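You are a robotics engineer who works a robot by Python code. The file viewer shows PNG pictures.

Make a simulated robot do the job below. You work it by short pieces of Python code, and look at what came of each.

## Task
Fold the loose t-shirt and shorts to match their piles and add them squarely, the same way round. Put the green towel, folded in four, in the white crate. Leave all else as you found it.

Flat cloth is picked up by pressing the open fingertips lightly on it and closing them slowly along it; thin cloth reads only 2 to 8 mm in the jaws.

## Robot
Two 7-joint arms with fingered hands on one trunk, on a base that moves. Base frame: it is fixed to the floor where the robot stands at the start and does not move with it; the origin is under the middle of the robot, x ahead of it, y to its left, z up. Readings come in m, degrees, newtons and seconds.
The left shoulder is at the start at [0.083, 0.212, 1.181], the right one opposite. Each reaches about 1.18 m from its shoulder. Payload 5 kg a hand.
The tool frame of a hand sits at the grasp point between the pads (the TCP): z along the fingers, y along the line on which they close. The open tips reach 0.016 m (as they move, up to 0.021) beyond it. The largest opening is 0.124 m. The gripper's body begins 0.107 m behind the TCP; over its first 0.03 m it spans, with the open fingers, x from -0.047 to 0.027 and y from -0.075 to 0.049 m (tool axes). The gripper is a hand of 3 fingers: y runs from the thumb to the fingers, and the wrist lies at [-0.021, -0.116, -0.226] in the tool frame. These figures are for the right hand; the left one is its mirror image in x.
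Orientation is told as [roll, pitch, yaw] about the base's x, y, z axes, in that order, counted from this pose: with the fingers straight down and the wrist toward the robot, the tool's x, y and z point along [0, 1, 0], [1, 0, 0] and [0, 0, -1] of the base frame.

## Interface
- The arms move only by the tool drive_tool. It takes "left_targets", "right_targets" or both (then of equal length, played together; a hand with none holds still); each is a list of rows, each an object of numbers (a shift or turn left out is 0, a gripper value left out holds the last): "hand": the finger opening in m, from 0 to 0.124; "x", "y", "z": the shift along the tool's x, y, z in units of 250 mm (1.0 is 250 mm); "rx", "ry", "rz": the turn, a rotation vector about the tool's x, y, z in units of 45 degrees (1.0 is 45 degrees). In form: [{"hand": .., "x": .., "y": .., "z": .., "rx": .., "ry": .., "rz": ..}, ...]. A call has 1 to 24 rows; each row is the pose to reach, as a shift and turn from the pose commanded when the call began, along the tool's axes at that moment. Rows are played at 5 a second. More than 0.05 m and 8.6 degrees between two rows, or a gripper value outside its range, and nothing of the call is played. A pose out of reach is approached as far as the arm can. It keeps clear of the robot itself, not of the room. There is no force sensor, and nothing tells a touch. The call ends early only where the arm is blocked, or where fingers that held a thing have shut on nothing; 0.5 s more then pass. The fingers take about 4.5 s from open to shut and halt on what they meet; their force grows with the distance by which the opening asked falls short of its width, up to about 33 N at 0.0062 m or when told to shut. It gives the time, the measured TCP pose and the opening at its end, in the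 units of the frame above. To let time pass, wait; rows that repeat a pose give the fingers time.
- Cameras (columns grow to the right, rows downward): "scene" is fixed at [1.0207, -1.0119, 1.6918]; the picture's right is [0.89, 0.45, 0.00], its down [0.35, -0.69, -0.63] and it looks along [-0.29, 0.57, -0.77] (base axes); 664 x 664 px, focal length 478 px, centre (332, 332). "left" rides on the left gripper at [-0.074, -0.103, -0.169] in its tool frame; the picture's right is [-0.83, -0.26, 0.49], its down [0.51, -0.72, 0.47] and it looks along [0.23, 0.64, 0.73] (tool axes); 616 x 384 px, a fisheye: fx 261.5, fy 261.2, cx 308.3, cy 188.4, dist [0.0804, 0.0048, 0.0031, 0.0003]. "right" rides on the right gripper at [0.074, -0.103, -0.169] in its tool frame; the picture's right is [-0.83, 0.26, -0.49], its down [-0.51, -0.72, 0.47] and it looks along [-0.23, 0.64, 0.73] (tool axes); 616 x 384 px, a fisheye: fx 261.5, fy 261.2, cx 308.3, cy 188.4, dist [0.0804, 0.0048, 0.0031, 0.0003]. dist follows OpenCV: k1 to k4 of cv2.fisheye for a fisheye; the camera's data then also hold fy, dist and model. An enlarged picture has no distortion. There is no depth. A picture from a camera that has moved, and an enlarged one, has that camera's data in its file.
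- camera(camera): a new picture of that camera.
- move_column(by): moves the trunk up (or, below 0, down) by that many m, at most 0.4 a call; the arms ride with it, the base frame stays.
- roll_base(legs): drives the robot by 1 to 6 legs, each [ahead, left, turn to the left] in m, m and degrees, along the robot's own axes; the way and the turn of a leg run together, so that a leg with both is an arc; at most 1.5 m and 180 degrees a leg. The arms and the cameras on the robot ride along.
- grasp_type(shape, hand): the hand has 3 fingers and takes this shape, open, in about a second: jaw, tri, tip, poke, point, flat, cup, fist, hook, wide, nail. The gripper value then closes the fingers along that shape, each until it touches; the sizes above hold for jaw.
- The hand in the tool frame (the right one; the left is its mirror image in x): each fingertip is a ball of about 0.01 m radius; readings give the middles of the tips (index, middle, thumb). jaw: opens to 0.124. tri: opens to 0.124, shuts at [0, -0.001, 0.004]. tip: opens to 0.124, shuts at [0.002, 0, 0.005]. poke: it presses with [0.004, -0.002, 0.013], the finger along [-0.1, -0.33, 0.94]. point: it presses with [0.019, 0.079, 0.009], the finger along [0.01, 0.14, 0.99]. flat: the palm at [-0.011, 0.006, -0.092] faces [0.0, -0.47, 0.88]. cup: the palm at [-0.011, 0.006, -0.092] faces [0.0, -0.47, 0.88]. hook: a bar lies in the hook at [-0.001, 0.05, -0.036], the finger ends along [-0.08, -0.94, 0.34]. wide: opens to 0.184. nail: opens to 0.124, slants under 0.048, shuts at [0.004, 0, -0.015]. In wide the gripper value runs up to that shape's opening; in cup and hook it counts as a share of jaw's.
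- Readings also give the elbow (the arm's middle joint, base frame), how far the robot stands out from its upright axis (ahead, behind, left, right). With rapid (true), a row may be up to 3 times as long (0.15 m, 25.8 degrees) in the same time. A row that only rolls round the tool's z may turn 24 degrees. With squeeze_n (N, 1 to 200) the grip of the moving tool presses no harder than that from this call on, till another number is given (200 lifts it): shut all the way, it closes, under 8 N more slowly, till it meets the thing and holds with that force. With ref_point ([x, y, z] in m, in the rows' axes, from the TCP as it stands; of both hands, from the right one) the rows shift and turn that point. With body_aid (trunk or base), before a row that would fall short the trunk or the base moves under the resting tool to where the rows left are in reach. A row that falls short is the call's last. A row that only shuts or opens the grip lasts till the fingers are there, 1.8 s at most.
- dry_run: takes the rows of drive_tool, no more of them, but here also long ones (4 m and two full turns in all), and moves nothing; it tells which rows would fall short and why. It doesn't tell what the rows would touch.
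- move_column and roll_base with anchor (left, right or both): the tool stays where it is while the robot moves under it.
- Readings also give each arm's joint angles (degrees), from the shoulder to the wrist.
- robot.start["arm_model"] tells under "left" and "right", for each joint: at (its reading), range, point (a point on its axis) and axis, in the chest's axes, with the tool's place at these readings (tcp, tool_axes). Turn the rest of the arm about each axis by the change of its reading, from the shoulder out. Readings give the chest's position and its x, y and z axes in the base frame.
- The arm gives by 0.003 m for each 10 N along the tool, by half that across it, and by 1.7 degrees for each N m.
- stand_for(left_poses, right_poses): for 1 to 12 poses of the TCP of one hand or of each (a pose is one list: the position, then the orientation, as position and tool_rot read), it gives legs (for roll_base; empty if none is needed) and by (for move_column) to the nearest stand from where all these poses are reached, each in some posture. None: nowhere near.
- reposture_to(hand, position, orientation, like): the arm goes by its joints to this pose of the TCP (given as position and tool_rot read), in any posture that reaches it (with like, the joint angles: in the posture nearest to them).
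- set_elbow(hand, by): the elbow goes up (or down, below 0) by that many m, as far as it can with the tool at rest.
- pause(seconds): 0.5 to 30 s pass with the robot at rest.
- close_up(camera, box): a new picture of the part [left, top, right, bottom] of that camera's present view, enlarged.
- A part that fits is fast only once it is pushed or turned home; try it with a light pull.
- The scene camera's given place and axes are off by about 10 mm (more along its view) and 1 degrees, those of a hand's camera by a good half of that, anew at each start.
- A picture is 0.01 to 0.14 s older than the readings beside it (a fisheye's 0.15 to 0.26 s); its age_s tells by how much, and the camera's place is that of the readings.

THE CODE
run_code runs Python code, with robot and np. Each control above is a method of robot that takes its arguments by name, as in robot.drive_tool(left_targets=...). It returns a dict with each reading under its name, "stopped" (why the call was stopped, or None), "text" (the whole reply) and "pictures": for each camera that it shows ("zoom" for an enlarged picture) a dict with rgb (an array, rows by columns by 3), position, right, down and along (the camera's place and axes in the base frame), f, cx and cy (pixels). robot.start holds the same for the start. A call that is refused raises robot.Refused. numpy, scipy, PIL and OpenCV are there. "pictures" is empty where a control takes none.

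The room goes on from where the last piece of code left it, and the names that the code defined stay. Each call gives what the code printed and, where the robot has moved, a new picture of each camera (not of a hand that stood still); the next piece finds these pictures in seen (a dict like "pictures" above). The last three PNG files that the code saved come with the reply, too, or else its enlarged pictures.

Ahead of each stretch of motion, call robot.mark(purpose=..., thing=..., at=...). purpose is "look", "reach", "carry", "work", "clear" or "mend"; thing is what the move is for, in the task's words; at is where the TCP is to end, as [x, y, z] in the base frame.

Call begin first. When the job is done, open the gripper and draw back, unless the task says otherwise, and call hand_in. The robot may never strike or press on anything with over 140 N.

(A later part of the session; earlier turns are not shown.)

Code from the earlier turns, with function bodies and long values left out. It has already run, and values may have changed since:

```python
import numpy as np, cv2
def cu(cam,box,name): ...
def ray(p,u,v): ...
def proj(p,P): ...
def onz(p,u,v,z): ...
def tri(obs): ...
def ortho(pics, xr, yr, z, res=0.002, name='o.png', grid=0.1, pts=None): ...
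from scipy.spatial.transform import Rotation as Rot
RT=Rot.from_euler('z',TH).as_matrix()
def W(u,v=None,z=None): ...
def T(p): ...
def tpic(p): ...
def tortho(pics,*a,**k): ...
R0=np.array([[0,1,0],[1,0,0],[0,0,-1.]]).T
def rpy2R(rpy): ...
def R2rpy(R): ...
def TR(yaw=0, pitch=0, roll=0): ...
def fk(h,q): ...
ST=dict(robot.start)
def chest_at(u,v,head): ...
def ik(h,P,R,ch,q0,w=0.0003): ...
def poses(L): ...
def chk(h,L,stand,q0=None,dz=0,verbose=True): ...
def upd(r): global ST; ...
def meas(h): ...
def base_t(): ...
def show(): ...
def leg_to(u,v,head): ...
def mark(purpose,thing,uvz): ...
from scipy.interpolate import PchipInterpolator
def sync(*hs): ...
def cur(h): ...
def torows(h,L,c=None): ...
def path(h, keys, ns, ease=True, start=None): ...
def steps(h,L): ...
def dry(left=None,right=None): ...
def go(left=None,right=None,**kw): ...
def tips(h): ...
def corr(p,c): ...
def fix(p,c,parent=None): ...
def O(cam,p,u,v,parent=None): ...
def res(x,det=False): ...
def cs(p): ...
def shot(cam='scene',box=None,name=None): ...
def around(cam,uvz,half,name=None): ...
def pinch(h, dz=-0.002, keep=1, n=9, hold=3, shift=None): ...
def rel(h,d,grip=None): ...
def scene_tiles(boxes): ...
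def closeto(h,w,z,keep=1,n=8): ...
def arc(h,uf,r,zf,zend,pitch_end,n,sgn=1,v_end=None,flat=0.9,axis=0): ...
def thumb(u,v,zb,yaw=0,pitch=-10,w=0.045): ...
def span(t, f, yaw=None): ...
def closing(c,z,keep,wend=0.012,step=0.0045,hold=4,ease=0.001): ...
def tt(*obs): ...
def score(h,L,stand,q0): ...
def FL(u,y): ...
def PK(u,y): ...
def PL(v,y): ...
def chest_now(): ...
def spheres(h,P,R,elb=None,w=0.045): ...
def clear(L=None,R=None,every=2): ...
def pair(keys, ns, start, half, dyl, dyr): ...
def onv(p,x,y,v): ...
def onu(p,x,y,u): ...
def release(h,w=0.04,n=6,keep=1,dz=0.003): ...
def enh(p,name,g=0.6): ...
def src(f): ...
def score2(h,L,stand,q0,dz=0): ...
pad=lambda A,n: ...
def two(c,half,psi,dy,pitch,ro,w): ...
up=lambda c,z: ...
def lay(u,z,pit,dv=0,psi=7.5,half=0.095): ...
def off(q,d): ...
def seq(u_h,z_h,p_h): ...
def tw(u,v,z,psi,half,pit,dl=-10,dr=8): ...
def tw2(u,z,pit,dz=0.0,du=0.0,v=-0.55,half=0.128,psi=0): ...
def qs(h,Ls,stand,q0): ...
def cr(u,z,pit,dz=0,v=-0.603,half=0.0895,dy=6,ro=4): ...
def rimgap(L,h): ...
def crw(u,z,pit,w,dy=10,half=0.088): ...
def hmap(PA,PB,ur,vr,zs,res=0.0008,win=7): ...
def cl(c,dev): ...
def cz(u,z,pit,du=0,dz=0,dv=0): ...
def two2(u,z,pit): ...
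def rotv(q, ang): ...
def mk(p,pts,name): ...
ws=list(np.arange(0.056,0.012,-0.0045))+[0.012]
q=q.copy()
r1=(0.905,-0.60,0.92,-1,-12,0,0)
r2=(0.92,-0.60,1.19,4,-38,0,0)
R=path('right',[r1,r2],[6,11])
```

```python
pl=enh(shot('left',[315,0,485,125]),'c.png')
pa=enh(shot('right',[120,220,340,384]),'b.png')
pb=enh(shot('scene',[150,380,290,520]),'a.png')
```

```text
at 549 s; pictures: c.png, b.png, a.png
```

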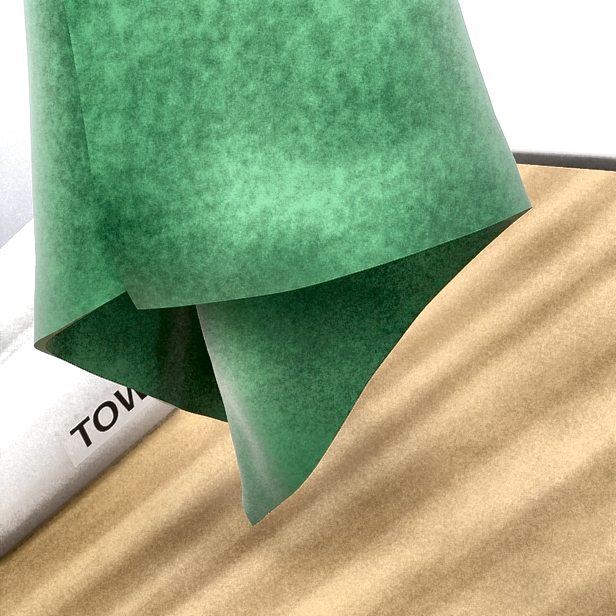

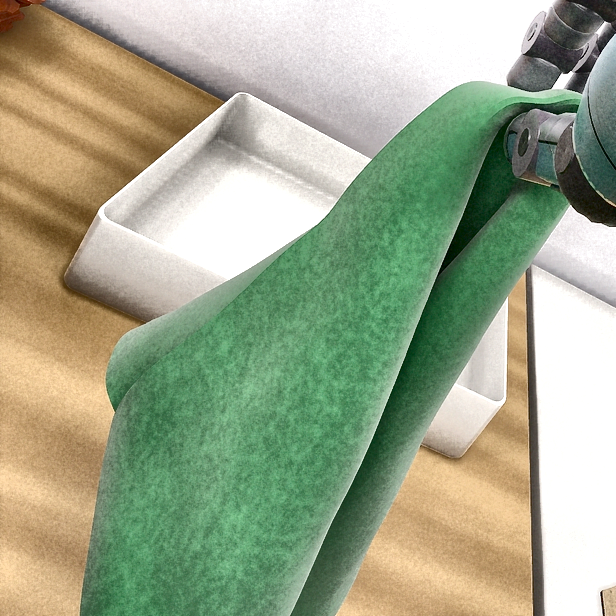

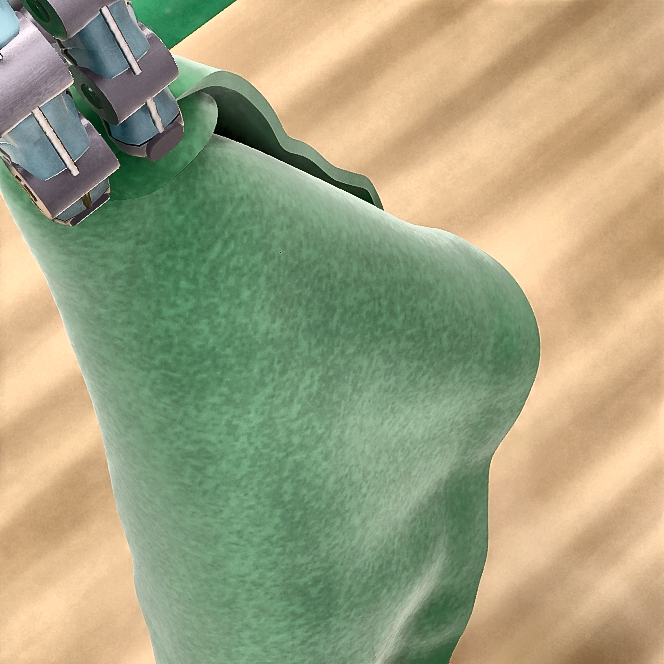

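```python
def frm(p,alpha,beta,hand,w=0,lat=0):
    # alpha: azimuth of the line from right hand to left hand; beta: fingers tilt toward that direction
    a,b=np.radians([alpha,beta]); d=np.array([np.cos(a),np.sin(a),0]); k=np.array([0,0,1.])
    z=np.sin(b)*d-np.cos(b)*k; x=-np.cos(b)*d-np.sin(b)*k
    if hand=='left': x=-x
    y=np.cross(z,x); Rm=np.c_[x,y,z]@Rot.from_euler('x',-lat,degrees=True).as_matrix()
    e=Rot.from_matrix(Rm@R0.T).as_euler('xyz',degrees=True); return np.r_[p,e[::-1],w]
def tryik(h,q,q0=None):
    q0=np.array(ST[h+'_joint angles'],float) if q0 is None else q0
    qq,e,_,pts=ik(h,W(*q[:3]),TR(*q[3:6]),chest_now(),q0,w=0.001); return np.round(qq),round(float(e),4),T(pts[3]).round(2)
print(frm((0,0,0),0,0,'right',lat=20),frm((0,0,0),0,0,'left',lat=20))
for al in (0,30,60):
  for be in (20,45):
    q=frm((0.82,-0.62,1.20),al,be,'right',lat=15); print('R',al,be,q[3:6].round(),tryik('right',q))
for al in (0,30,60):
  for ga in (-30,-55):
    d=np.array([np.cos(np.radians(al)),np.sin(np.radians(al)),0])
    q=frm(np.array((0.82,-0.62,0.94))+0.06*d,al,ga,'left'); print('L',al,ga,q[3:6].round(),tryik('left',q))
```

```text
[  0.   0.   0.  90. -20.   0.   0.] [  0.   0.   0. -90. -20.   0.   0.]
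R 0 20 [ 95. -14. -21.] (array([ 69.,  17., -17., 108.,  74., -96., -44.]), 0.0001, array([ 0.55, -0.94,  1.03]))
R 0 45 [101. -11. -46.] (array([ 66.,  30., -26., 120.,  69., -73., -54.]), 0.0002, array([ 0.51, -1.04,  1.04]))
R 30 20 [125. -14. -21.] (array([  74.,   10.,  -13.,   92.,   89., -113.,  -67.]), 0.0002, array([ 0.58, -0.89,  1.06]))
R 30 45 [131. -11. -46.] (array([  65.,   10.,   -7.,  104.,   85., -103.,  -85.]), 0.0002, array([ 0.54, -0.89,  1.  ]))
R 60 20 [155. -14. -21.] (array([  89.,   20.,  -41.,   76.,  117., -113.,  -92.]), 0.0004, array([ 0.62, -0.96,  1.17]))
R 60 45 [161. -11. -46.] (array([  75.,   15.,  -18.,   85.,  108., -113., -104.]), 0.0003, array([ 0.58, -0.92,  1.07]))
L 0 -30 [-90.   0. -30.] (array([ 82.,  12., -51.,  52.,  95., -98., -46.]), 0.0005, array([ 0.61, -0.32,  1.11]))
L 0 -55 [-90.   0. -55.] (array([  90.,   -3.,  -43.,   12.,   92., -113.,  -52.]), 0.0083, array([ 0.64, -0.44,  1.17]))
L 30 -30 [-60.   0. -30.] (array([ 75.,  27., -52.,  76.,  94., -75., -17.]), 0.0002, array([ 0.55, -0.2 ,  1.07]))
L 30 -55 [-60.  -0. -55.] (array([ 72.,  18., -41.,  57., 104., -90., -18.]), 0.0003, array([ 0.56, -0.26,  1.05]))
L 60 -30 [-30.   0. -30.] (array([ 74.,  42., -62.,  97.,  79., -51.,  23.]), 0.0001, array([ 0.49, -0.09,  1.1 ]))
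L 60 -55 [-30.   0. -55.] (array([ 60.,  35., -42.,  87., 100., -57.,   9.]), 0.0002, array([ 0.46, -0.13,  1.01]))
at 549 s; pictures: none, as the robot has not moved
```

```python
r1=(0.86,-0.625,1.195,62,-30,-15,0); r2=frm((0.82,-0.64,1.20),30,45,'right',lat=12)
l1=(0.91,-0.39,0.985,-35,0,-20,0.07); l2=frm((0.99,-0.51,1.0),30,-50,'left',w=0.085)
R=path('right',[r1,r2],[10,12]); L=path('left',[l1,l2],[10,12]); print(steps('right',R),steps('left',L)); dry(L,R); clear(L,R)
```

```text
(np.float64(0.008763166931358667), np.float64(7.306004910428987)) (np.float64(0.01647846432739362), np.float64(4.323425879387737))
left hand would fall short: row 21, 22 (row 21: the arm is stretched; short by 0.006 m and 1.0 degrees; the last pose is in reach with the trunk moved by -0.05 m; with body_aid the robot looks for a place from which the rows are in reach)
left fingertips at the last pose, as now bent (base frame): [[0.8, -0.815, 1.004], [0.815, -0.811, 0.985], [0.788, -0.736, 0.999]]
right fingertips at the last pose, as now bent (base frame): [[0.592, -0.837, 1.193], [0.608, -0.832, 1.21], [0.605, -0.859, 1.197]]
gap (np.float64(0.144), 0, 8, 8) max u (np.float64(1.154), 'left', 21, 7) lowest body (np.float64(0.937), 'right', 0, 14)
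at 549 s; pictures: scene
```

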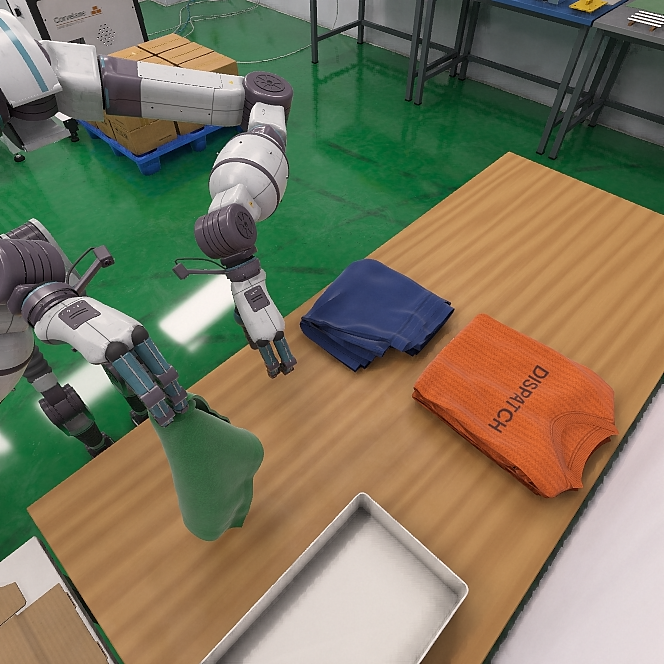

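```python
r1=(0.845,-0.625,1.195,64,-30,-15,0); r2=frm((0.785,-0.64,1.20),36,45,'right',lat=12)
l1=(0.885,-0.385,0.985,-32,0,-20,0.07); l2=frm((0.935,-0.505,1.0),40,-48,'left',w=0.085)
R=path('right',[r1,r2],[10,12]); L=path('left',[l1,l2],[10,12]); print(steps('right',R),steps('left',L),tryik('right',r2),tryik('left',l2)); dry(L,R); clear(L,R)
```

```text
(np.float64(0.010584964726901559), np.float64(7.683137471468571)) (np.float64(0.01528339983454116), np.float64(3.960203218981298)) (array([  63.,   11.,   -5.,  108.,   88., -108.,  -84.]), 0.0002, array([ 0.53, -0.9 ,  0.99])) (array([ 77.,  25., -39.,  57., 102., -86., -15.]), 0.0003, array([ 0.57, -0.21,  1.09]))
every row is in reach
left fingertips at the last pose, as now bent (base frame): [[0.755, -0.793, 1.003], [0.77, -0.787, 0.985], [0.731, -0.718, 0.999]]
right fingertips at the last pose, as now bent (base frame): [[0.557, -0.828, 1.193], [0.573, -0.821, 1.21], [0.572, -0.848, 1.197]]
gap (np.float64(0.144), 0, 8, 8) max u (np.float64(1.06), 'left', 21, 7) lowest body (np.float64(0.937), 'right', 0, 14)
at 549 s; pictures: scene
```

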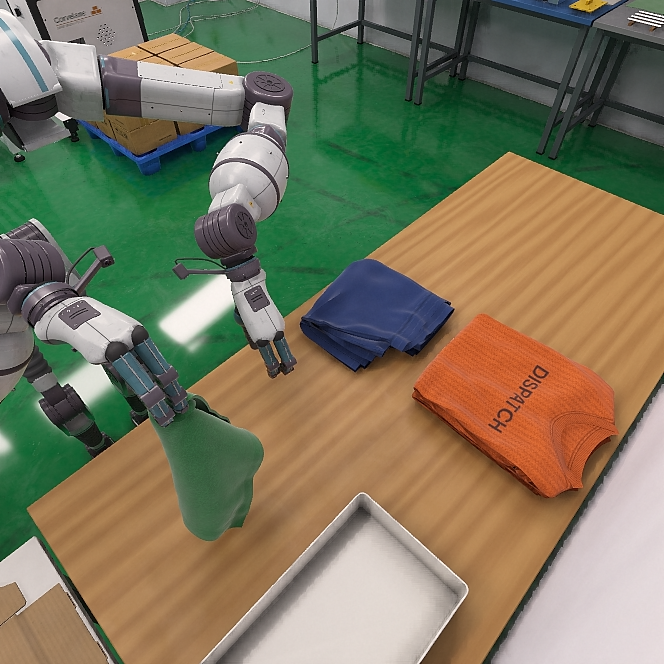

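```python
mark('mend','green towel',l2[:3])
go(L,R); print(show())
pl=enh(shot('left'),'c.png')
pb=enh(around('scene',(0.80,-0.62,1.0),100),'a.png')
```

```text
left meas-cmd [-0.     -0.0003 -0.0001] w 0.0827 tips [[-0.0099, 0.051, 0.0042], [0.015, 0.0515, 0.0057], [-0.0002, -0.0525, 0.0037]]
right meas-cmd [-0.0002  0.0005 -0.0002] w 0.0086 tips [[0.0081, 0.013, 0.0053], [-0.016, 0.011, 0.0032], [0.0039, -0.0101, 0.0018]]
left uvz [ 0.935  -0.5053  0.9999] yaw,pitch,roll [-49.9  -0.1 -47.9] w 0.0827 q [ 85  30 -61  57 120 -77 -19] elb [ 0.57 -0.17  1.14]
right uvz [ 0.7848 -0.6395  1.1998] yaw,pitch,roll [134.5  -8.7 -45.5] w 0.0086 q [ 74  39 -34 108 110 -76 -89] elb [ 0.51 -1.1   1.11]
base [ 0.1307 -0.6028  0.3   ] chest [ 0.1622 -0.6037  1.3151] t 553.9
None
at 554 s; pictures: scene, right, left, c.png, a.png
```

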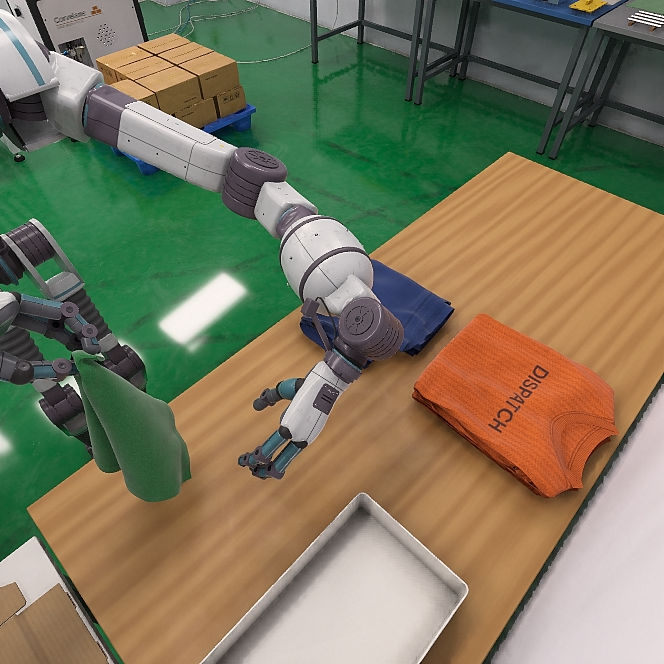

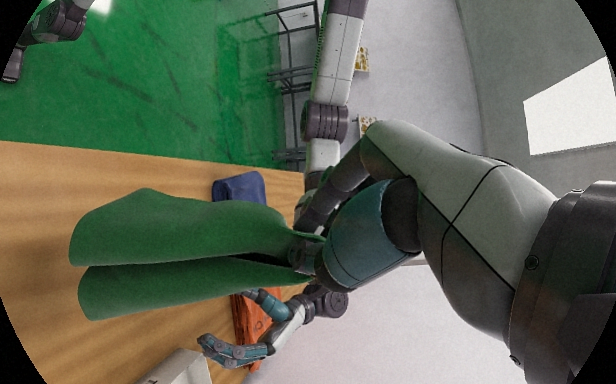

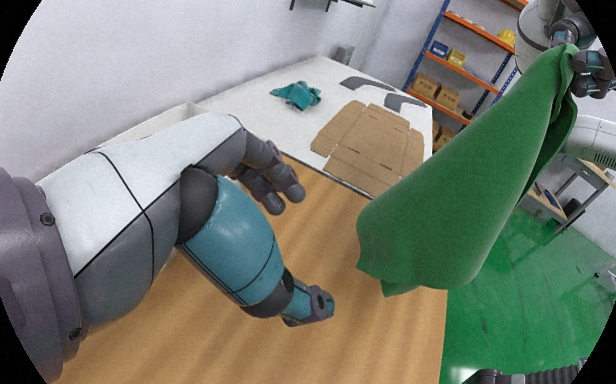

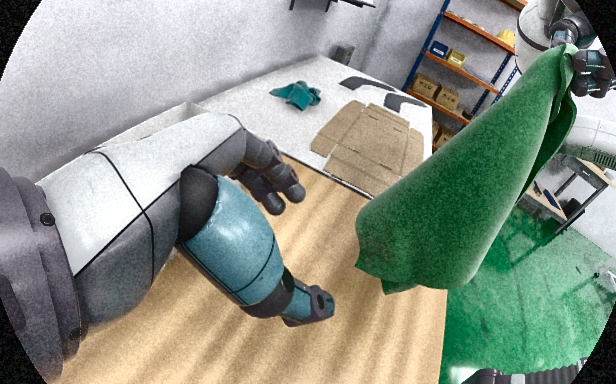

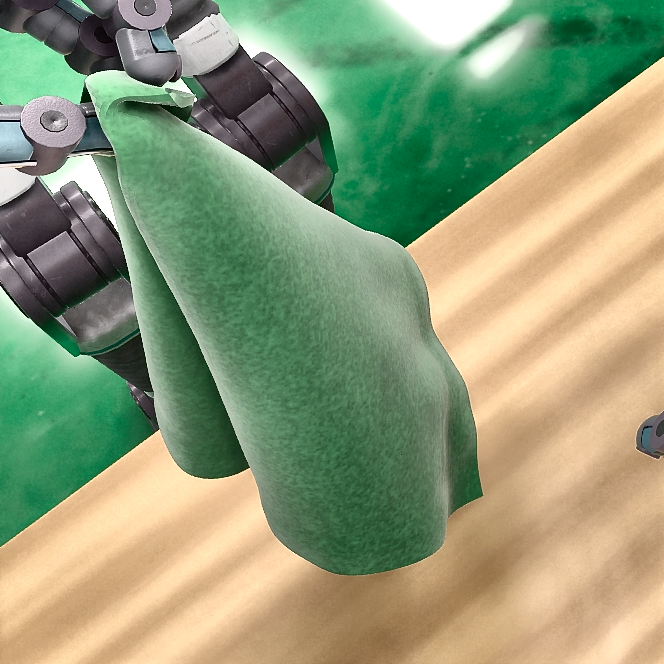

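```python
import time; time.sleep(2.5)
pl=enh(shot('left',[335,170,500,320]),'c.png')
pl2=enh(shot('left',[490,20,616,200]),'a.png')
pa=enh(shot('right',[60,150,330,340]),'b.png')
```

```text
at 555 s; pictures: c.png, a.png, b.png
```

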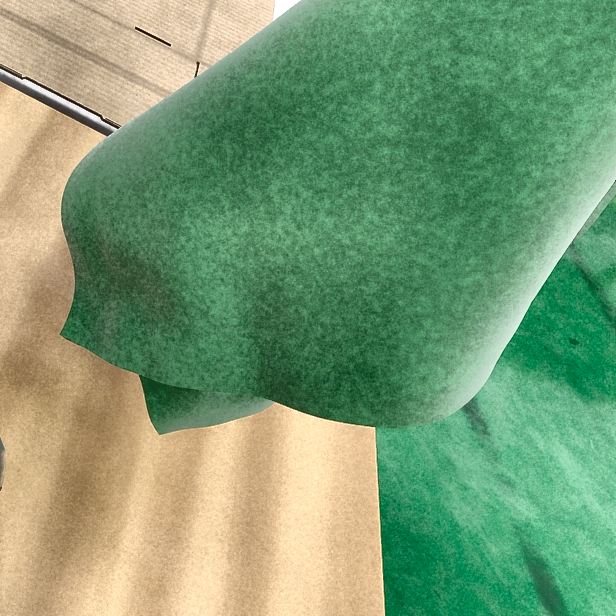

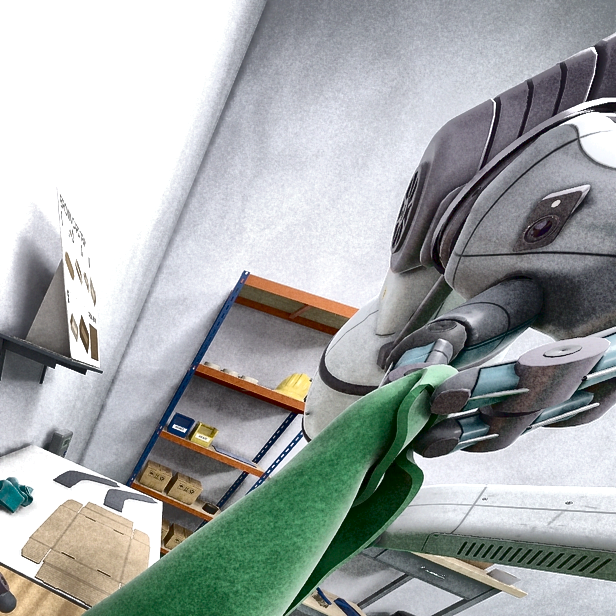

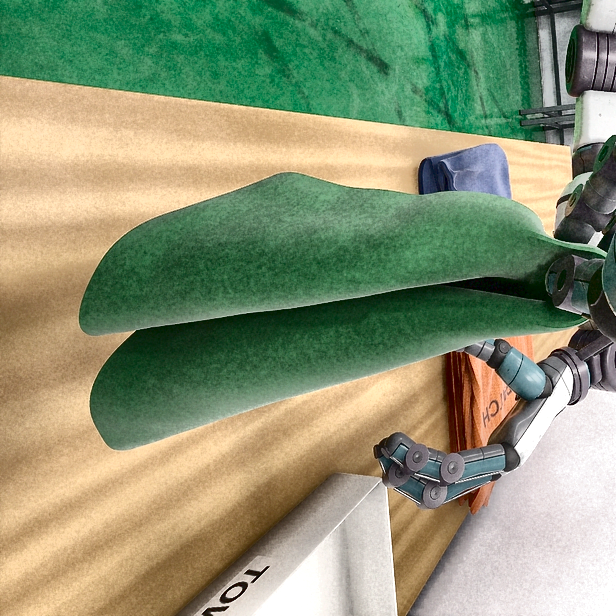

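```python
pl=enh(shot('left',[335,170,500,320]),'c.png')
pa=enh(shot('right',[60,150,330,340]),'b.png')
pb=enh(shot('scene',[85,405,205,525]),'a.png')
```

```text
at 555 s; pictures: c.png, b.png, a.png
```

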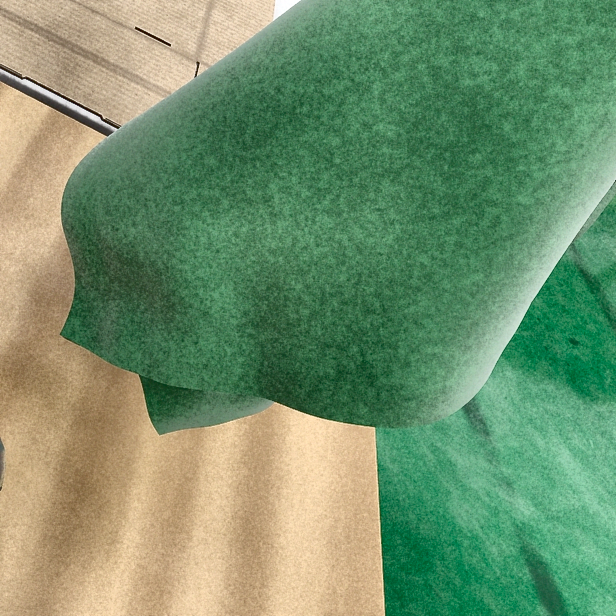

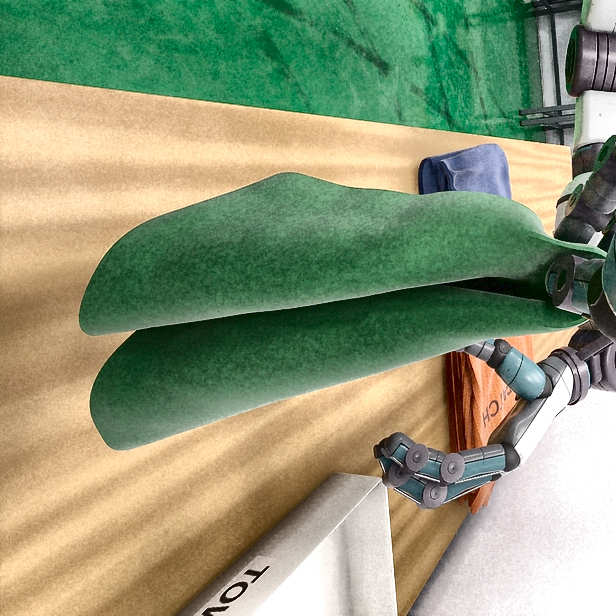

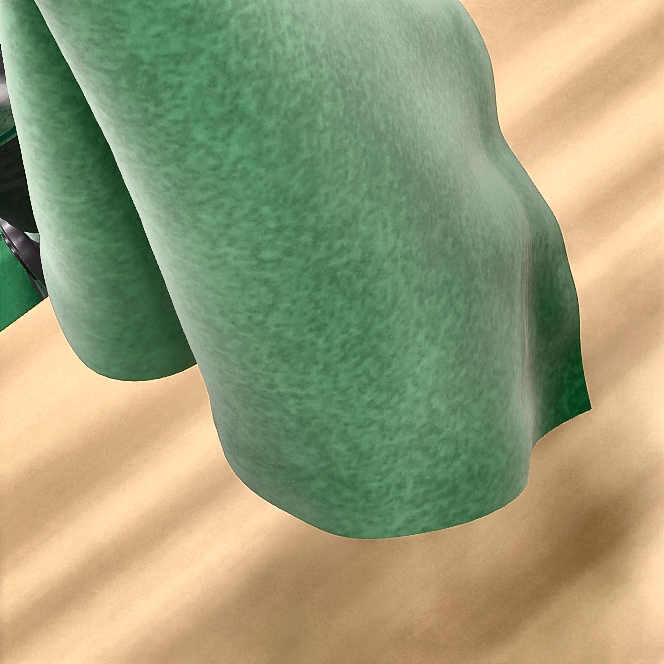

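```python
print('A',tt((pl,62,335),(pb,591,408)))
hemL=[(62,335),(74,305),(76,275),(70,245),(62,215),(66,185),(80,165),(100,147)]
hemS=[(591,408),(560,424),(534,446),(528,480),(505,505),(460,524),(410,535),(360,538),(320,527),(270,500),(235,475),(218,440),(210,395)]
hemR=[(135,332),(115,352),(98,375),(90,400),(94,425),(105,446),(120,449),(150,440)]
def dens(P,n=12):
    P=np.array(P,float); t=np.linspace(0,len(P)-1,(len(P)-1)*n+1); return np.c_[np.interp(t,range(len(P)),P[:,0]),np.interp(t,range(len(P)),P[:,1])]
G=T(meas('right')[0])
for nm,p,H in (('L',pl,hemL),('R',pa,hemR)):
    for x,y in H:
        c=[(tri([(p,x,y),(pb,a,b)]),a,b) for a,b in dens(hemS,6)]
        es=np.array([k[0][1][0] for k in c]); idx=[i for i in range(len(es)) if es[i]<0.0025 and es[i]<=es[max(i-1,0)] and es[i]<=es[min(i+1,len(es)-1)]]
        print(nm,(x,y),[(T(c[i][0][0]).round(3).tolist(),round(float(np.linalg.norm(T(c[i][0][0])-G)),3),int(c[i][1]),int(c[i][2])) for i in idx] or es.min())
```

```text
A (array([ 0.859 , -0.6071,  0.8753]), [0.0007, 0.0007])
L (62, 335) [([0.858, -0.61, 0.872], 0.337, 580, 413), ([0.851, -0.633, 0.844], 0.362, 528, 480)]
L (74, 305) [([0.858, -0.625, 0.877], 0.331, 538, 442), ([0.857, -0.628, 0.874], 0.334, 533, 451), ([0.852, -0.648, 0.851], 0.356, 490, 511)]
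L (76, 275) [([0.866, -0.628, 0.893], 0.317, 534, 446), ([0.86, -0.651, 0.869], 0.34, 482, 514)]
L (70, 245) [([0.876, -0.625, 0.914], 0.301, 547, 435), ([0.875, -0.632, 0.906], 0.307, 532, 457), ([0.872, -0.647, 0.89], 0.322, 497, 508)]
L (62, 215) [([0.887, -0.619, 0.934], 0.286, 570, 418), ([0.885, -0.637, 0.916], 0.301, 528, 480)]
L (66, 185) [([0.892, -0.624, 0.946], 0.276, 555, 427), ([0.891, -0.635, 0.936], 0.284, 531, 463), ([0.89, -0.647, 0.925], 0.295, 505, 505), ([0.889, -0.649, 0.923], 0.296, 497, 508)]
L (80, 165) [([0.893, -0.633, 0.951], 0.271, 534, 446), ([0.888, -0.659, 0.929], 0.29, 460, 524)]
L (100, 147) [([0.883, -0.671, 0.935], 0.284, 410, 535)]
R (135, 332) [([0.835, -0.608, 0.829], 0.376, 575, 416)]
R (115, 352) [([0.842, -0.627, 0.841], 0.363, 532, 457), ([0.814, -0.687, 0.955], 0.251, 210, 395)]
R (98, 375) [([0.852, -0.64, 0.848], 0.358, 512, 496), ([0.823, -0.692, 0.953], 0.255, 215, 425)]
R (90, 400) [([0.86, -0.656, 0.871], 0.338, 467, 520), ([0.834, -0.695, 0.953], 0.258, 226, 457)]
R (94, 425) [([0.866, -0.669, 0.9], 0.312, 418, 533), ([0.846, -0.696, 0.955], 0.259, 246, 483)]
R (105, 446) [([0.872, -0.677, 0.924], 0.292, 385, 536), ([0.868, -0.683, 0.934], 0.282, 346, 534), ([0.867, -0.684, 0.936], 0.28, 340, 532), ([0.867, -0.685, 0.938], 0.278, 333, 530), ([0.866, -0.686, 0.94], 0.276, 326, 528), ([0.859, -0.693, 0.956], 0.26, 278, 504)]
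R (120, 449) [([0.878, -0.671, 0.925], 0.292, 410, 535), ([0.872, -0.681, 0.939], 0.278, 353, 536), ([0.871, -0.682, 0.941], 0.276, 346, 534), ([0.858, -0.695, 0.971], 0.246, 252, 487)]
R (150, 440) [([0.884, -0.653, 0.917], 0.3, 482, 514), ([0.852, -0.694, 0.991], 0.226, 220, 445)]
at 555 s; pictures: none, as the robot has not moved
```

```python
def match(p,H,p2,H2,tol=0.003):
    D2=dens(H2,8)
    for x,y in H:
        c=[(tri([(p,x,y),(p2,a,b)]),a,b) for a,b in D2]
        es=np.array([k[0][1][0] for k in c]); idx=[i for i in range(len(es)) if es[i]<tol and es[i]<=es[max(i-1,0)] and es[i]<=es[min(i+1,len(es)-1)]]
        print((x,y),[(T(c[i][0][0]).round(3).tolist(),int(c[i][1]),int(c[i][2])) for i in idx] or es.min())
match(pl,[(62,335),(100,358),(140,375),(200,389),(270,400),(330,418),(400,427),(460,410)],pb,[(591,408),(582,350),(578,290),(565,240),(545,200),(505,145),(496,100),(490,50),(462,5)])
o,d=ray(pl,160,433)
for t in np.arange(0.25,0.45,0.02): X=T(o+d*t); print(round(t,2),X.round(3),np.linalg.norm(X-G).round(3))
```

```text
(62, 335) [([0.859, -0.606, 0.877], 589, 400)]
(100, 358) [([0.843, -0.595, 0.891], 580, 327)]
(140, 375) [([0.829, -0.585, 0.907], 569, 258)]
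(200, 389) [([0.811, -0.58, 0.925], 535, 186)]
(270, 400) [([0.793, -0.576, 0.944], 499, 116)]
(330, 418) [([0.782, -0.566, 0.961], 490, 50), ([0.781, -0.566, 0.962], 486, 44)]
(400, 427) [([0.769, -0.565, 0.975], 462, 5)]
(460, 410) 0.0099
0.25 [ 0.844 -0.516  0.977] 0.262
0.27 [ 0.837 -0.527  0.961] 0.269
0.29 [ 0.831 -0.538  0.946] 0.278
0.31 [ 0.825 -0.549  0.93 ] 0.287
0.33 [ 0.819 -0.56   0.915] 0.298
0.35 [ 0.813 -0.571  0.899] 0.31
0.37 [ 0.807 -0.582  0.883] 0.322
0.39 [ 0.801 -0.593  0.868] 0.336
0.41 [ 0.795 -0.604  0.852] 0.35
0.43 [ 0.789 -0.614  0.837] 0.364
at 555 s; pictures: none, as the robot has not moved
```

```python
def pose_from(p,z,y,w):
    z=np.array(z,float); z/=np.linalg.norm(z); y=np.array(y,float); y-=z*(y@z); y/=np.linalg.norm(y)
    e=Rot.from_matrix(np.c_[np.cross(y,z),y,z]@R0.T).as_euler('xyz',degrees=True); return np.r_[p,e[::-1],w]
def Rm_(q): return RT.T@TR(*q[3:6])
from scipy.spatial.transform import Slerp
def spath(h,keys,ns,start=None):
    # like path, but the turn goes the shortest way between the keys
    K=[cur(h) if start is None else np.array(start,float)]+[np.array(k,float) for k in keys]
    P=path(h,[k for k in K[1:]],ns,start=K[0]); t=np.r_[0,np.cumsum(ns)].astype(float)
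    rots=Rot.from_matrix([Rm_(k) for k in K]); ang=np.r_[0,np.cumsum([(rots[i].inv()*rots[i+1]).magnitude()+1e-6 for i in range(len(K)-1)])]
    f=PchipInterpolator(np.r_[-1,t,t[-1]+1],np.r_[0,ang,ang[-1]]); S=Slerp(ang,rots)(np.clip(f(np.arange(1,t[-1]+1)),0,ang[-1]))
    P[:,3:6]=Rot.from_matrix(S.as_matrix()@R0.T).as_euler('xyz',degrees=True)[:,::-1]; return P
A0=np.array([0.859,-0.607,0.875]); e1=np.array([0.37,-0.58,0.72]); e2=np.array([-0.61,0.45,0.65]); nn=np.cross(e2,e1)
for dl,Gn in ((0,(0.85,-0.68,1.36)),(-20,(0.86,-0.66,1.36)),(-36,(0.86,-0.64,1.36))):
    Rz=Rot.from_euler('z',dl,degrees=True).as_matrix(); An=np.array(Gn)+Rz@(A0-G)
    r=frm(Gn,36+dl,45,'right',lat=12)
    for mis in (10,25,40):
        m=np.radians(mis); z=Rz@(np.cos(m)*e1-np.sin(m)*e2); y=Rz@nn
        q=pose_from(An+Rz@(0.022*e1+0.022*e2),z,y,0.05); wr=q[:3]+Rm_(q)@np.array([0.021,-0.116,-0.226])
        print(dl,mis,q.round(2),'wrist',wr.round(2),tryik('left',q))
    print('  R',tryik('right',r))
```

```text
0 10 [   0.92   -0.65    1.07   44.12  -10.86 -127.42    0.05] wrist [ 0.74 -0.59  0.89] (array([ 31., -21.,  -0.,  85., 150., -30., -63.]), 0.0001, array([ 0.3 , -0.56,  0.88]))
0 25 [   0.92   -0.65    1.07   44.12  -10.86 -112.54    0.05] wrist [ 0.71 -0.57  0.94] (array([ 39.,  12., -37.,  96.,  85.,  29.,  22.]), 0.0002, array([ 0.36, -0.31,  0.87]))
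0 40 [  0.92  -0.65   1.07  44.12 -10.86 -97.78   0.05] wrist [ 0.69 -0.56  0.99] (array([ 36.,   9., -31., 104., 124.,  25., -29.]), 0.0002, array([ 0.34, -0.33,  0.86]))
  R (array([ 92.,  34., -33.,  91., 115., -88., -88.]), 0.0001, array([ 0.58, -1.07,  1.21]))
-20 10 [   0.93   -0.66    1.07   24.12  -10.86 -127.42    0.05] wrist [ 0.79 -0.54  0.89] (array([ 37., -10.,  -7.,  80., 143., -34., -38.]), 0.0001, array([ 0.35, -0.47,  0.87]))
-20 25 [   0.93   -0.66    1.07   24.12  -10.86 -112.54    0.05] wrist [ 0.77 -0.51  0.94] (array([ 36.,  -0., -15.,  90., 129., -17., -25.]), 0.0001, array([ 0.35, -0.4 ,  0.86]))
-20 40 [  0.93  -0.66   1.07  24.12 -10.86 -97.78   0.05] wrist [ 0.75 -0.5   0.99] (array([ 46.,  22., -39.,  98., 130.,   9., -13.]), 0.0002, array([ 0.4 , -0.23,  0.91]))
  R (array([ 91.,  37., -35., 102.,  99., -75., -68.]), 0.0, array([ 0.57, -1.08,  1.21]))
-36 10 [   0.93   -0.66    1.07    8.12  -10.86 -127.42    0.05] wrist [ 0.83 -0.5   0.89] (array([ 43.,   1., -16.,  74., 150., -40., -27.]), 0.0001, array([ 0.4 , -0.39,  0.88]))
-36 25 [   0.93   -0.66    1.07    8.12  -10.86 -112.54    0.05] wrist [ 0.81 -0.47  0.94] (array([ 43.,   9., -22.,  83., 139., -27., -19.]), 0.0001, array([ 0.4 , -0.33,  0.89]))
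-36 40 [  0.93  -0.66   1.07   8.12 -10.86 -97.78   0.05] wrist [ 0.8  -0.45  0.99] (array([ 50.,  23., -37.,  91., 131., -12.,  -8.]), 0.0001, array([ 0.42, -0.22,  0.93]))
  R (array([ 90.,  34., -34., 109.,  80., -74., -48.]), 0.0001, array([ 0.58, -1.07,  1.2 ]))
at 555 s; pictures: none, as the robot has not moved
```

```python
dl=-25; Gn=np.array((0.85,-0.66,1.37)); Rz=Rot.from_euler('z',dl,degrees=True).as_matrix(); An=Gn+Rz@(A0-G)
r2=frm(Gn,36+dl,45,'right',lat=12)
m=np.radians(30); z=Rz@(np.cos(m)*e1-np.sin(m)*e2); z/=np.linalg.norm(z); y=Rz@nn
l2=pose_from(An+Rz@(0.022*e1+0.022*e2)-0.11*z+0.012*y,z,y,0.05); print(An.round(3),l2.round(3))
R=spath('right',[r2],[17]); L=spath('left',[l2],[17]); print(steps('right',R),steps('left',L)); dry(L,R); clear(L,R)
```

```text
[ 0.931 -0.662  1.045] [   0.908   -0.557    1.045   19.116  -10.859 -107.613    0.05 ]
(np.float64(0.0161371013075901), np.float64(2.2033380826378997)) (np.float64(0.00653965367613725), np.float64(7.4794032869045575))
every row is in reach
left fingertips at the last pose, as now bent (base frame): [[0.755, -0.796, 1.065], [0.761, -0.803, 1.043], [0.655, -0.802, 1.037]]
right fingertips at the last pose, as now bent (base frame): [[0.62, -0.863, 1.363], [0.635, -0.867, 1.381], [0.621, -0.886, 1.365]]
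gap (np.float64(0.247), 0, 0, 0) max u (np.float64(1.058), 'left', 0, 7) lowest body (np.float64(0.804), 'left', 16, 14)
at 555 s; pictures: scene
```

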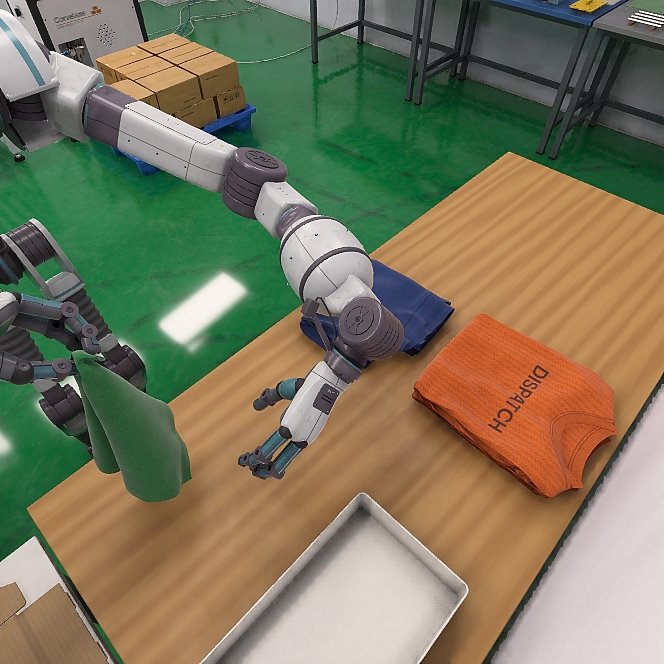

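```python
r2[2]+=0.02; l2[2]+=0.02; An[2]+=0.02
R=spath('right',[r2],[17]); L=spath('left',[l2],[17])
mark('mend','green towel',l2[:3])
go(L,R); print(show())
time.sleep(2.0)
pl=enh(around('left',An,80),'c.png')
pb=enh(around('scene',An,55),'a.png')
```

```text
left meas-cmd [-0.0013 -0.0006  0.0007] w 0.0504 tips [[-0.0086, 0.0357, 0.005], [0.0156, 0.035, 0.0056], [-0.0002, -0.0357, 0.004]]
right meas-cmd [-0.0004  0.0001 -0.0001] w 0.0086 tips [[0.009, 0.0118, 0.0044], [-0.0145, 0.0112, 0.0029], [0.0033, -0.0112, 0.0019]]
left uvz [ 0.9063 -0.5579  1.0656] yaw,pitch,roll [  18.9  -10.8 -107.6] w 0.0504 q [ 36  19 -20  96 139 -15 -20] elb [ 0.33 -0.25  0.88]
right uvz [ 0.8496 -0.6599  1.3899] yaw,pitch,roll [109.6  -8.4 -45.8] w 0.0086 q [ 94  38 -36 104  96 -74 -61] elb [ 0.57 -1.09  1.23]
base [ 0.1307 -0.6028  0.3   ] chest [ 0.1617 -0.604   1.3159] t 558.8
None
at 560 s; pictures: scene, right, left, c.png, a.png
```

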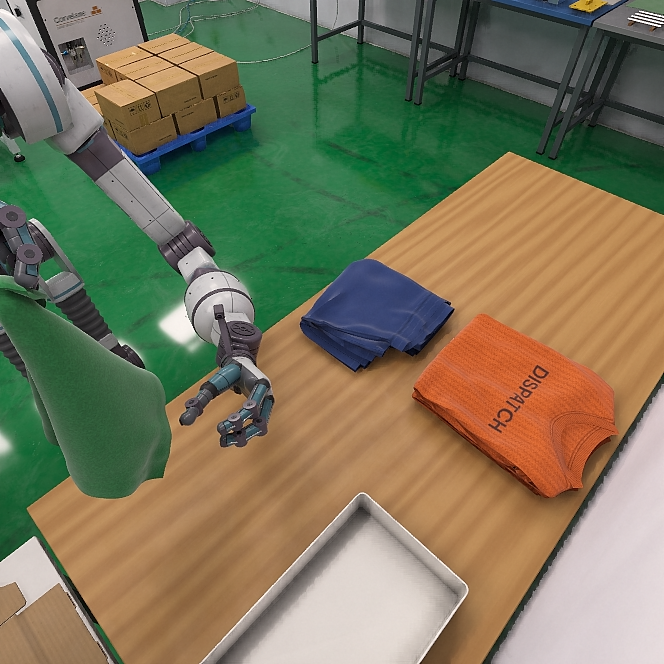

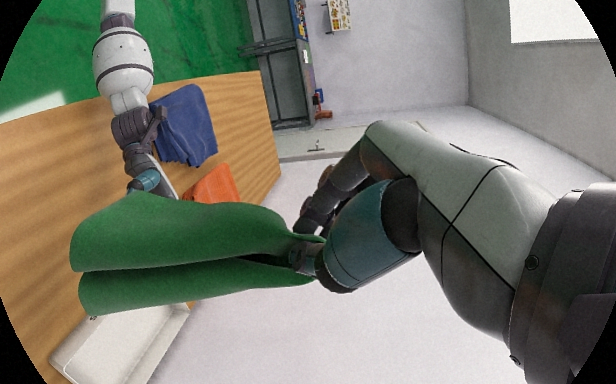

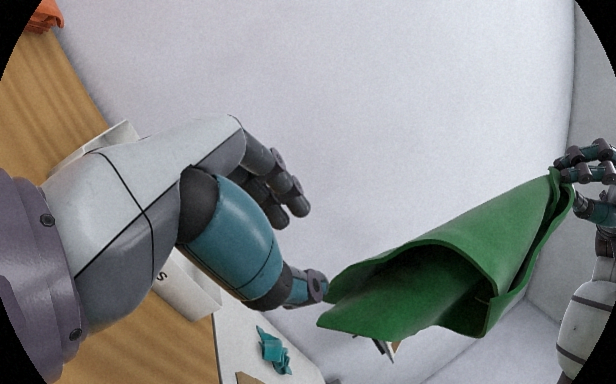

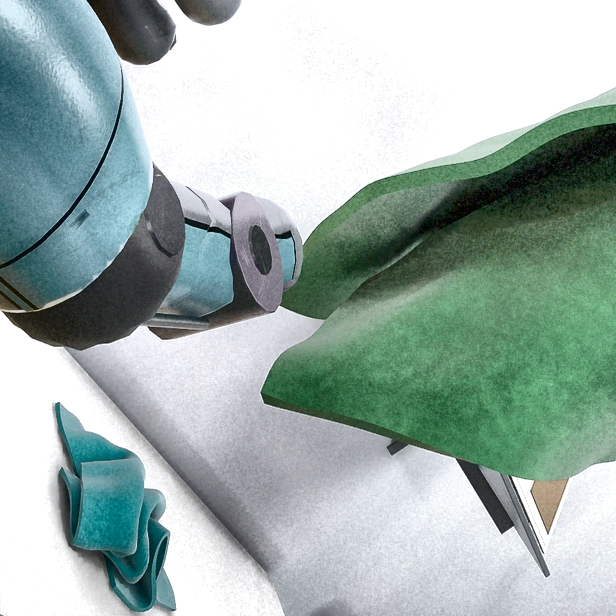

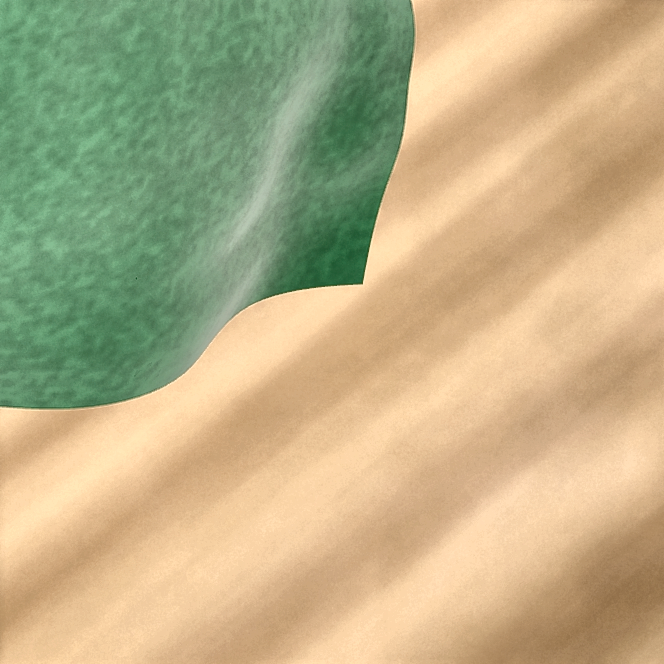

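```python
print('pred',proj(pl,W(*An)).round(),proj(pb,W(*An)).round())
match(pl,[(302,245),(330,215),(370,185),(420,174),(470,158),(560,118)],pb,[(363,284),(372,240),(385,195),(400,155),(407,100),(414,30)])
match(pl,[(285,308),(300,316),(325,318)],pb,[(363,284),(310,286),(265,297),(230,322),(195,368),(150,394),(80,407)])
o,d=ray(pb,363,284)
for t in np.arange(0.68,0.75,0.01): X=o+d*t; print(T(X).round(3),proj(pl,X).round())
```

```text
pred [299. 267.] [337. 334.]
(302, 245) [([0.929, -0.651, 1.07], 363, 284), ([0.928, -0.65, 1.07], 364, 278), ([0.925, -0.647, 1.07], 367, 262), ([0.923, -0.644, 1.07], 370, 245), ([0.921, -0.642, 1.07], 373, 234), ([0.92, -0.641, 1.07], 375, 228), ([0.919, -0.64, 1.07], 376, 223), ([0.917, -0.638, 1.07], 380, 211), ([0.917, -0.637, 1.07], 381, 206), ([0.916, -0.636, 1.07], 383, 200), ([0.915, -0.635, 1.07], 385, 195), ([0.914, -0.634, 1.07], 386, 190), ([0.913, -0.632, 1.07], 390, 180), ([0.912, -0.631, 1.07], 392, 175), ([0.91, -0.629, 1.07], 396, 165), ([0.909, -0.628, 1.07], 398, 160), ([0.909, -0.627, 1.07], 400, 155)]
(330, 215) [([0.935, -0.652, 1.083], 363, 284), ([0.934, -0.651, 1.083], 364, 278), ([0.932, -0.648, 1.083], 367, 262), ([0.929, -0.645, 1.083], 370, 245), ([0.927, -0.643, 1.083], 373, 234), ([0.925, -0.641, 1.083], 376, 223), ([0.925, -0.64, 1.082], 378, 217), ([0.924, -0.639, 1.082], 380, 211), ([0.923, -0.638, 1.082], 381, 206), ([0.92, -0.635, 1.082], 386, 190), ([0.92, -0.634, 1.082], 388, 185), ([0.919, -0.633, 1.082], 390, 180), ([0.917, -0.631, 1.082], 394, 170), ([0.916, -0.63, 1.082], 396, 165), ([0.916, -0.629, 1.082], 398, 160), ([0.915, -0.628, 1.082], 400, 155)]
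(370, 185) [([0.94, -0.652, 1.1], 365, 273), ([0.937, -0.649, 1.099], 369, 251), ([0.935, -0.647, 1.099], 372, 240), ([0.933, -0.645, 1.099], 375, 228), ([0.932, -0.644, 1.099], 376, 223), ([0.931, -0.642, 1.098], 380, 211), ([0.93, -0.641, 1.098], 381, 206), ([0.928, -0.639, 1.098], 385, 195), ([0.926, -0.637, 1.098], 388, 185), ([0.926, -0.636, 1.098], 390, 180), ([0.925, -0.635, 1.098], 392, 175), ([0.924, -0.634, 1.097], 394, 170), ([0.923, -0.633, 1.097], 396, 165), ([0.911, -0.62, 1.096], 407, 91), ([0.909, -0.618, 1.096], 408, 82)]
(420, 174) 0.0032
(470, 158) 0.0078
(560, 118) 0.0156
(285, 308) [([0.915, -0.655, 1.055], 336, 285)]
(300, 316) [([0.913, -0.659, 1.058], 310, 286)]
(325, 318) [([0.913, -0.666, 1.065], 276, 294)]
[ 0.949 -0.653  1.108] [376. 155.]
[ 0.944 -0.653  1.1  ] [361. 175.]
[ 0.939 -0.652  1.091] [345. 196.]
[ 0.934 -0.652  1.082] [329. 218.]
[ 0.93  -0.652  1.073] [312. 240.]
[ 0.925 -0.651  1.064] [294. 263.]
[ 0.92  -0.651  1.056] [276. 288.]
at 560 s; pictures: none, as the robot has not moved
```

```python
yv=np.array([0.96,0.2,0.19]); zv=np.array([0.13,-0.93,0.33]); zv/=np.linalg.norm(zv)
gp=np.array([0.912,-0.653,1.087])
l3=pose_from(gp+0.017*yv-0.045*zv,zv,yv,0.05)
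L=spath('left',[l3],[6]); print(l3.round(3),steps('left',L))
go(left=L); print(show())
pl=enh(around('left',gp,80),'c.png')
pb=enh(around('scene',gp,55),'a.png')
```

```text
[   0.922   -0.608    1.075   11.851  -10.936 -109.735    0.05 ] (np.float64(0.0128504796048276), np.float64(1.9125755733867942))
left meas-cmd [-0.0001 -0.0008  0.0003] w 0.0504 tips [[-0.0086, 0.0357, 0.005], [0.0156, 0.035, 0.0056], [-0.0002, -0.0357, 0.004]]
left uvz [ 0.9223 -0.6084  1.0756] yaw,pitch,roll [  12.   -10.8 -109.8] w 0.0504 q [ 41  16 -23  90 139 -21 -18] elb [ 0.38 -0.28  0.89]
right uvz [ 0.8496 -0.6598  1.3907] yaw,pitch,roll [109.6  -8.4 -45.9] w 0.0086 q [ 94  38 -36 104  96 -74 -61] elb [ 0.57 -1.09  1.23]
base [ 0.1307 -0.6028  0.3   ] chest [ 0.1616 -0.6039  1.3159] t 561.3
None
at 561 s; pictures: scene, left, c.png, a.png
```

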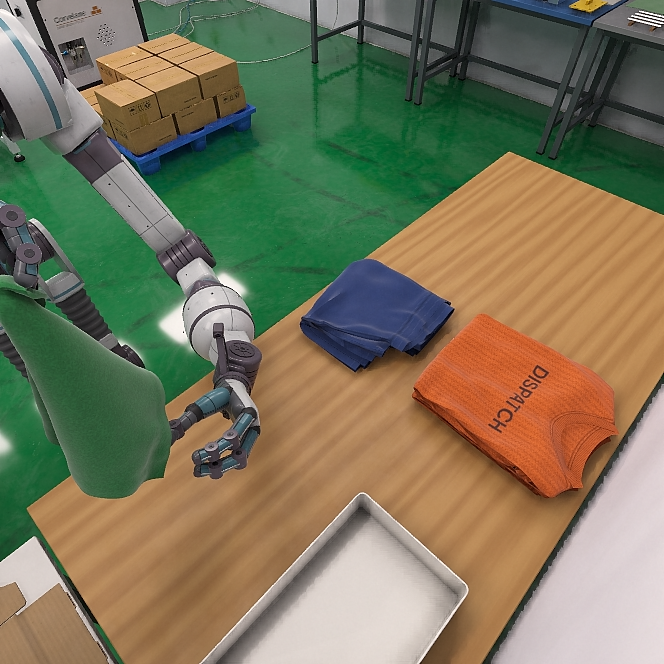

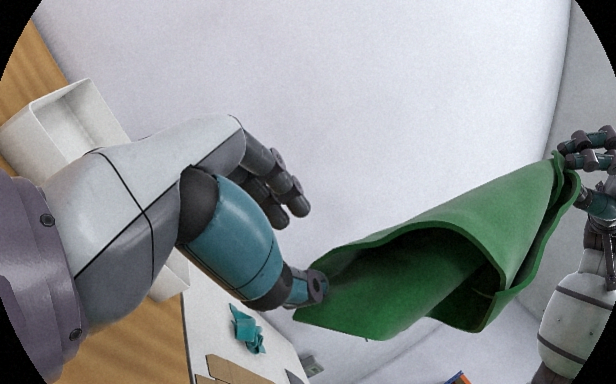

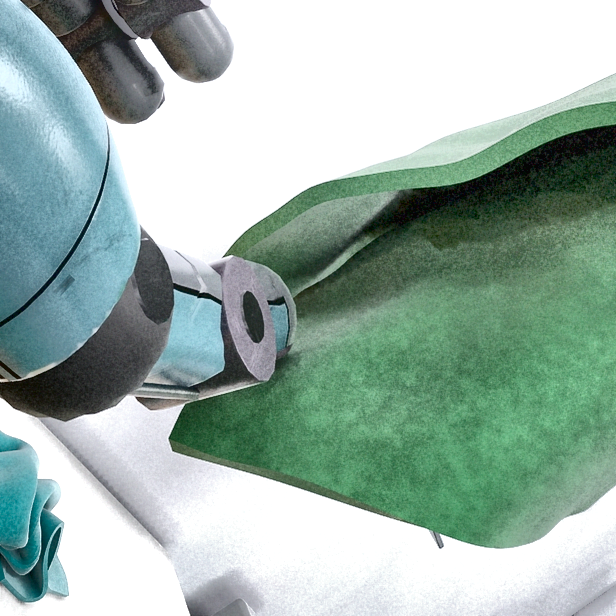

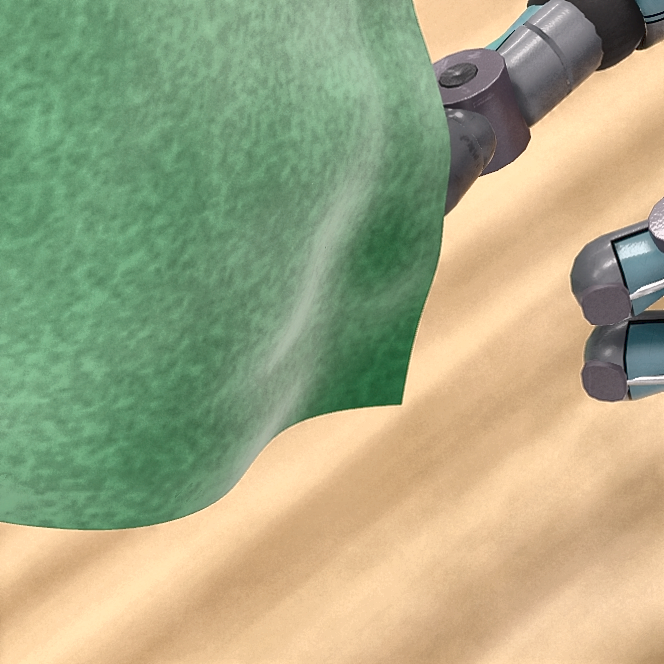

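```python
match(pl,[(230,255),(265,222),(310,190),(370,177),(440,170),(520,135)],pb,[(402,404),(410,350),(425,300),(440,255),(446,200),(449,140),(435,70),(414,0)],0.002)
pm,Rm=meas('left')
for X in ((0.919,-0.651,1.055),(0.909,-0.618,1.096),gp): print((Rm.T@(W(*X)-pm)).round(3), proj(pl,W(*X)).round(), proj(pb,W(*X)).round())
for t in tips('left'): print(proj(pl,t).round(),proj(pb,t).round())
```

```text
(230, 255) [([0.919, -0.641, 1.073], 411, 343), ([0.918, -0.64, 1.073], 413, 337), ([0.916, -0.638, 1.074], 417, 325), ([0.915, -0.636, 1.074], 421, 312), ([0.913, -0.633, 1.074], 425, 300), ([0.912, -0.632, 1.074], 426, 294), ([0.911, -0.631, 1.074], 428, 288), ([0.91, -0.63, 1.074], 430, 283), ([0.909, -0.629, 1.074], 432, 277), ([0.909, -0.628, 1.074], 434, 271), ([0.907, -0.625, 1.074], 438, 260), ([0.906, -0.624, 1.074], 440, 255)]
(265, 222) [([0.926, -0.644, 1.086], 410, 350), ([0.924, -0.642, 1.085], 413, 337), ([0.923, -0.64, 1.085], 415, 331), ([0.921, -0.638, 1.085], 419, 318), ([0.919, -0.636, 1.085], 423, 306), ([0.918, -0.633, 1.085], 426, 294), ([0.917, -0.632, 1.085], 428, 288), ([0.916, -0.631, 1.085], 430, 283), ([0.914, -0.629, 1.085], 434, 271), ([0.913, -0.628, 1.085], 436, 266), ([0.912, -0.627, 1.085], 438, 260), ([0.907, -0.621, 1.085], 443, 227)]
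(310, 190) [([0.903, -0.613, 1.097], 447, 170)]
(370, 177) [([0.891, -0.604, 1.108], 438, 87)]
(440, 170) [([0.88, -0.598, 1.12], 419, 17)]
(520, 135) 0.0037
[ 0.031 -0.016  0.032] [179. 308.] [396. 404.]
[-0.019 -0.011  0.014] [300. 187.] [446. 202.]
[ 0.    -0.017  0.044] [296. 273.] [332. 333.]
[200.  46.] [625. 297.]
[131.  92.] [631. 377.]
[242. 310.] [418. 200.]
at 561 s; pictures: none, as the robot has not moved
```

```python
c=cur('left'); Rl=Rm_(c); zv=Rl[:,2]; yv=Rl[:,1]; xv=Rl[:,0]
k1=c.copy(); k1[:3]+=0.043*zv-0.002*xv+0.002*yv; k1[6]=0.046
L=list(path('left',[k1],[5]))
for i,w in enumerate((0.04,0.034,0.028,0.022,0.016,0.010)):
    q=k1.copy(); q[:3]-=yv*0.014*(i+1)/6; q[6]=w; L.append(q)
q=L[-1].copy(); q[6]=0; L+= [q]*3
go(left=np.array(L),squeeze_n=16); print(show())
pl=enh(around('left',cur('left')[:3],70),'c.png')
pb=enh(around('scene',cur('left')[:3],50),'a.png')
```

```text
left meas-cmd [-0.0007 -0.0011 -0.0001] w 0.0 tips [[-0.0085, 0.0079, 0.0064], [0.0153, 0.004, 0.0056], [-0.0001, -0.0127, 0.0046]]
left uvz [ 0.9153 -0.6506  1.089 ] yaw,pitch,roll [  12.   -10.8 -109.7] w 0.0 q [ 42  14 -26  92 139 -17 -18] elb [ 0.38 -0.29  0.89]
right uvz [ 0.8496 -0.6598  1.3907] yaw,pitch,roll [109.6  -8.4 -45.9] w 0.0086 q [ 94  38 -36 104  96 -74 -61] elb [ 0.57 -1.09  1.23]
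base [ 0.1307 -0.6028  0.3   ] chest [ 0.1616 -0.6038  1.316 ] t 565.6
None
at 566 s; pictures: scene, left, c.png, a.png
```

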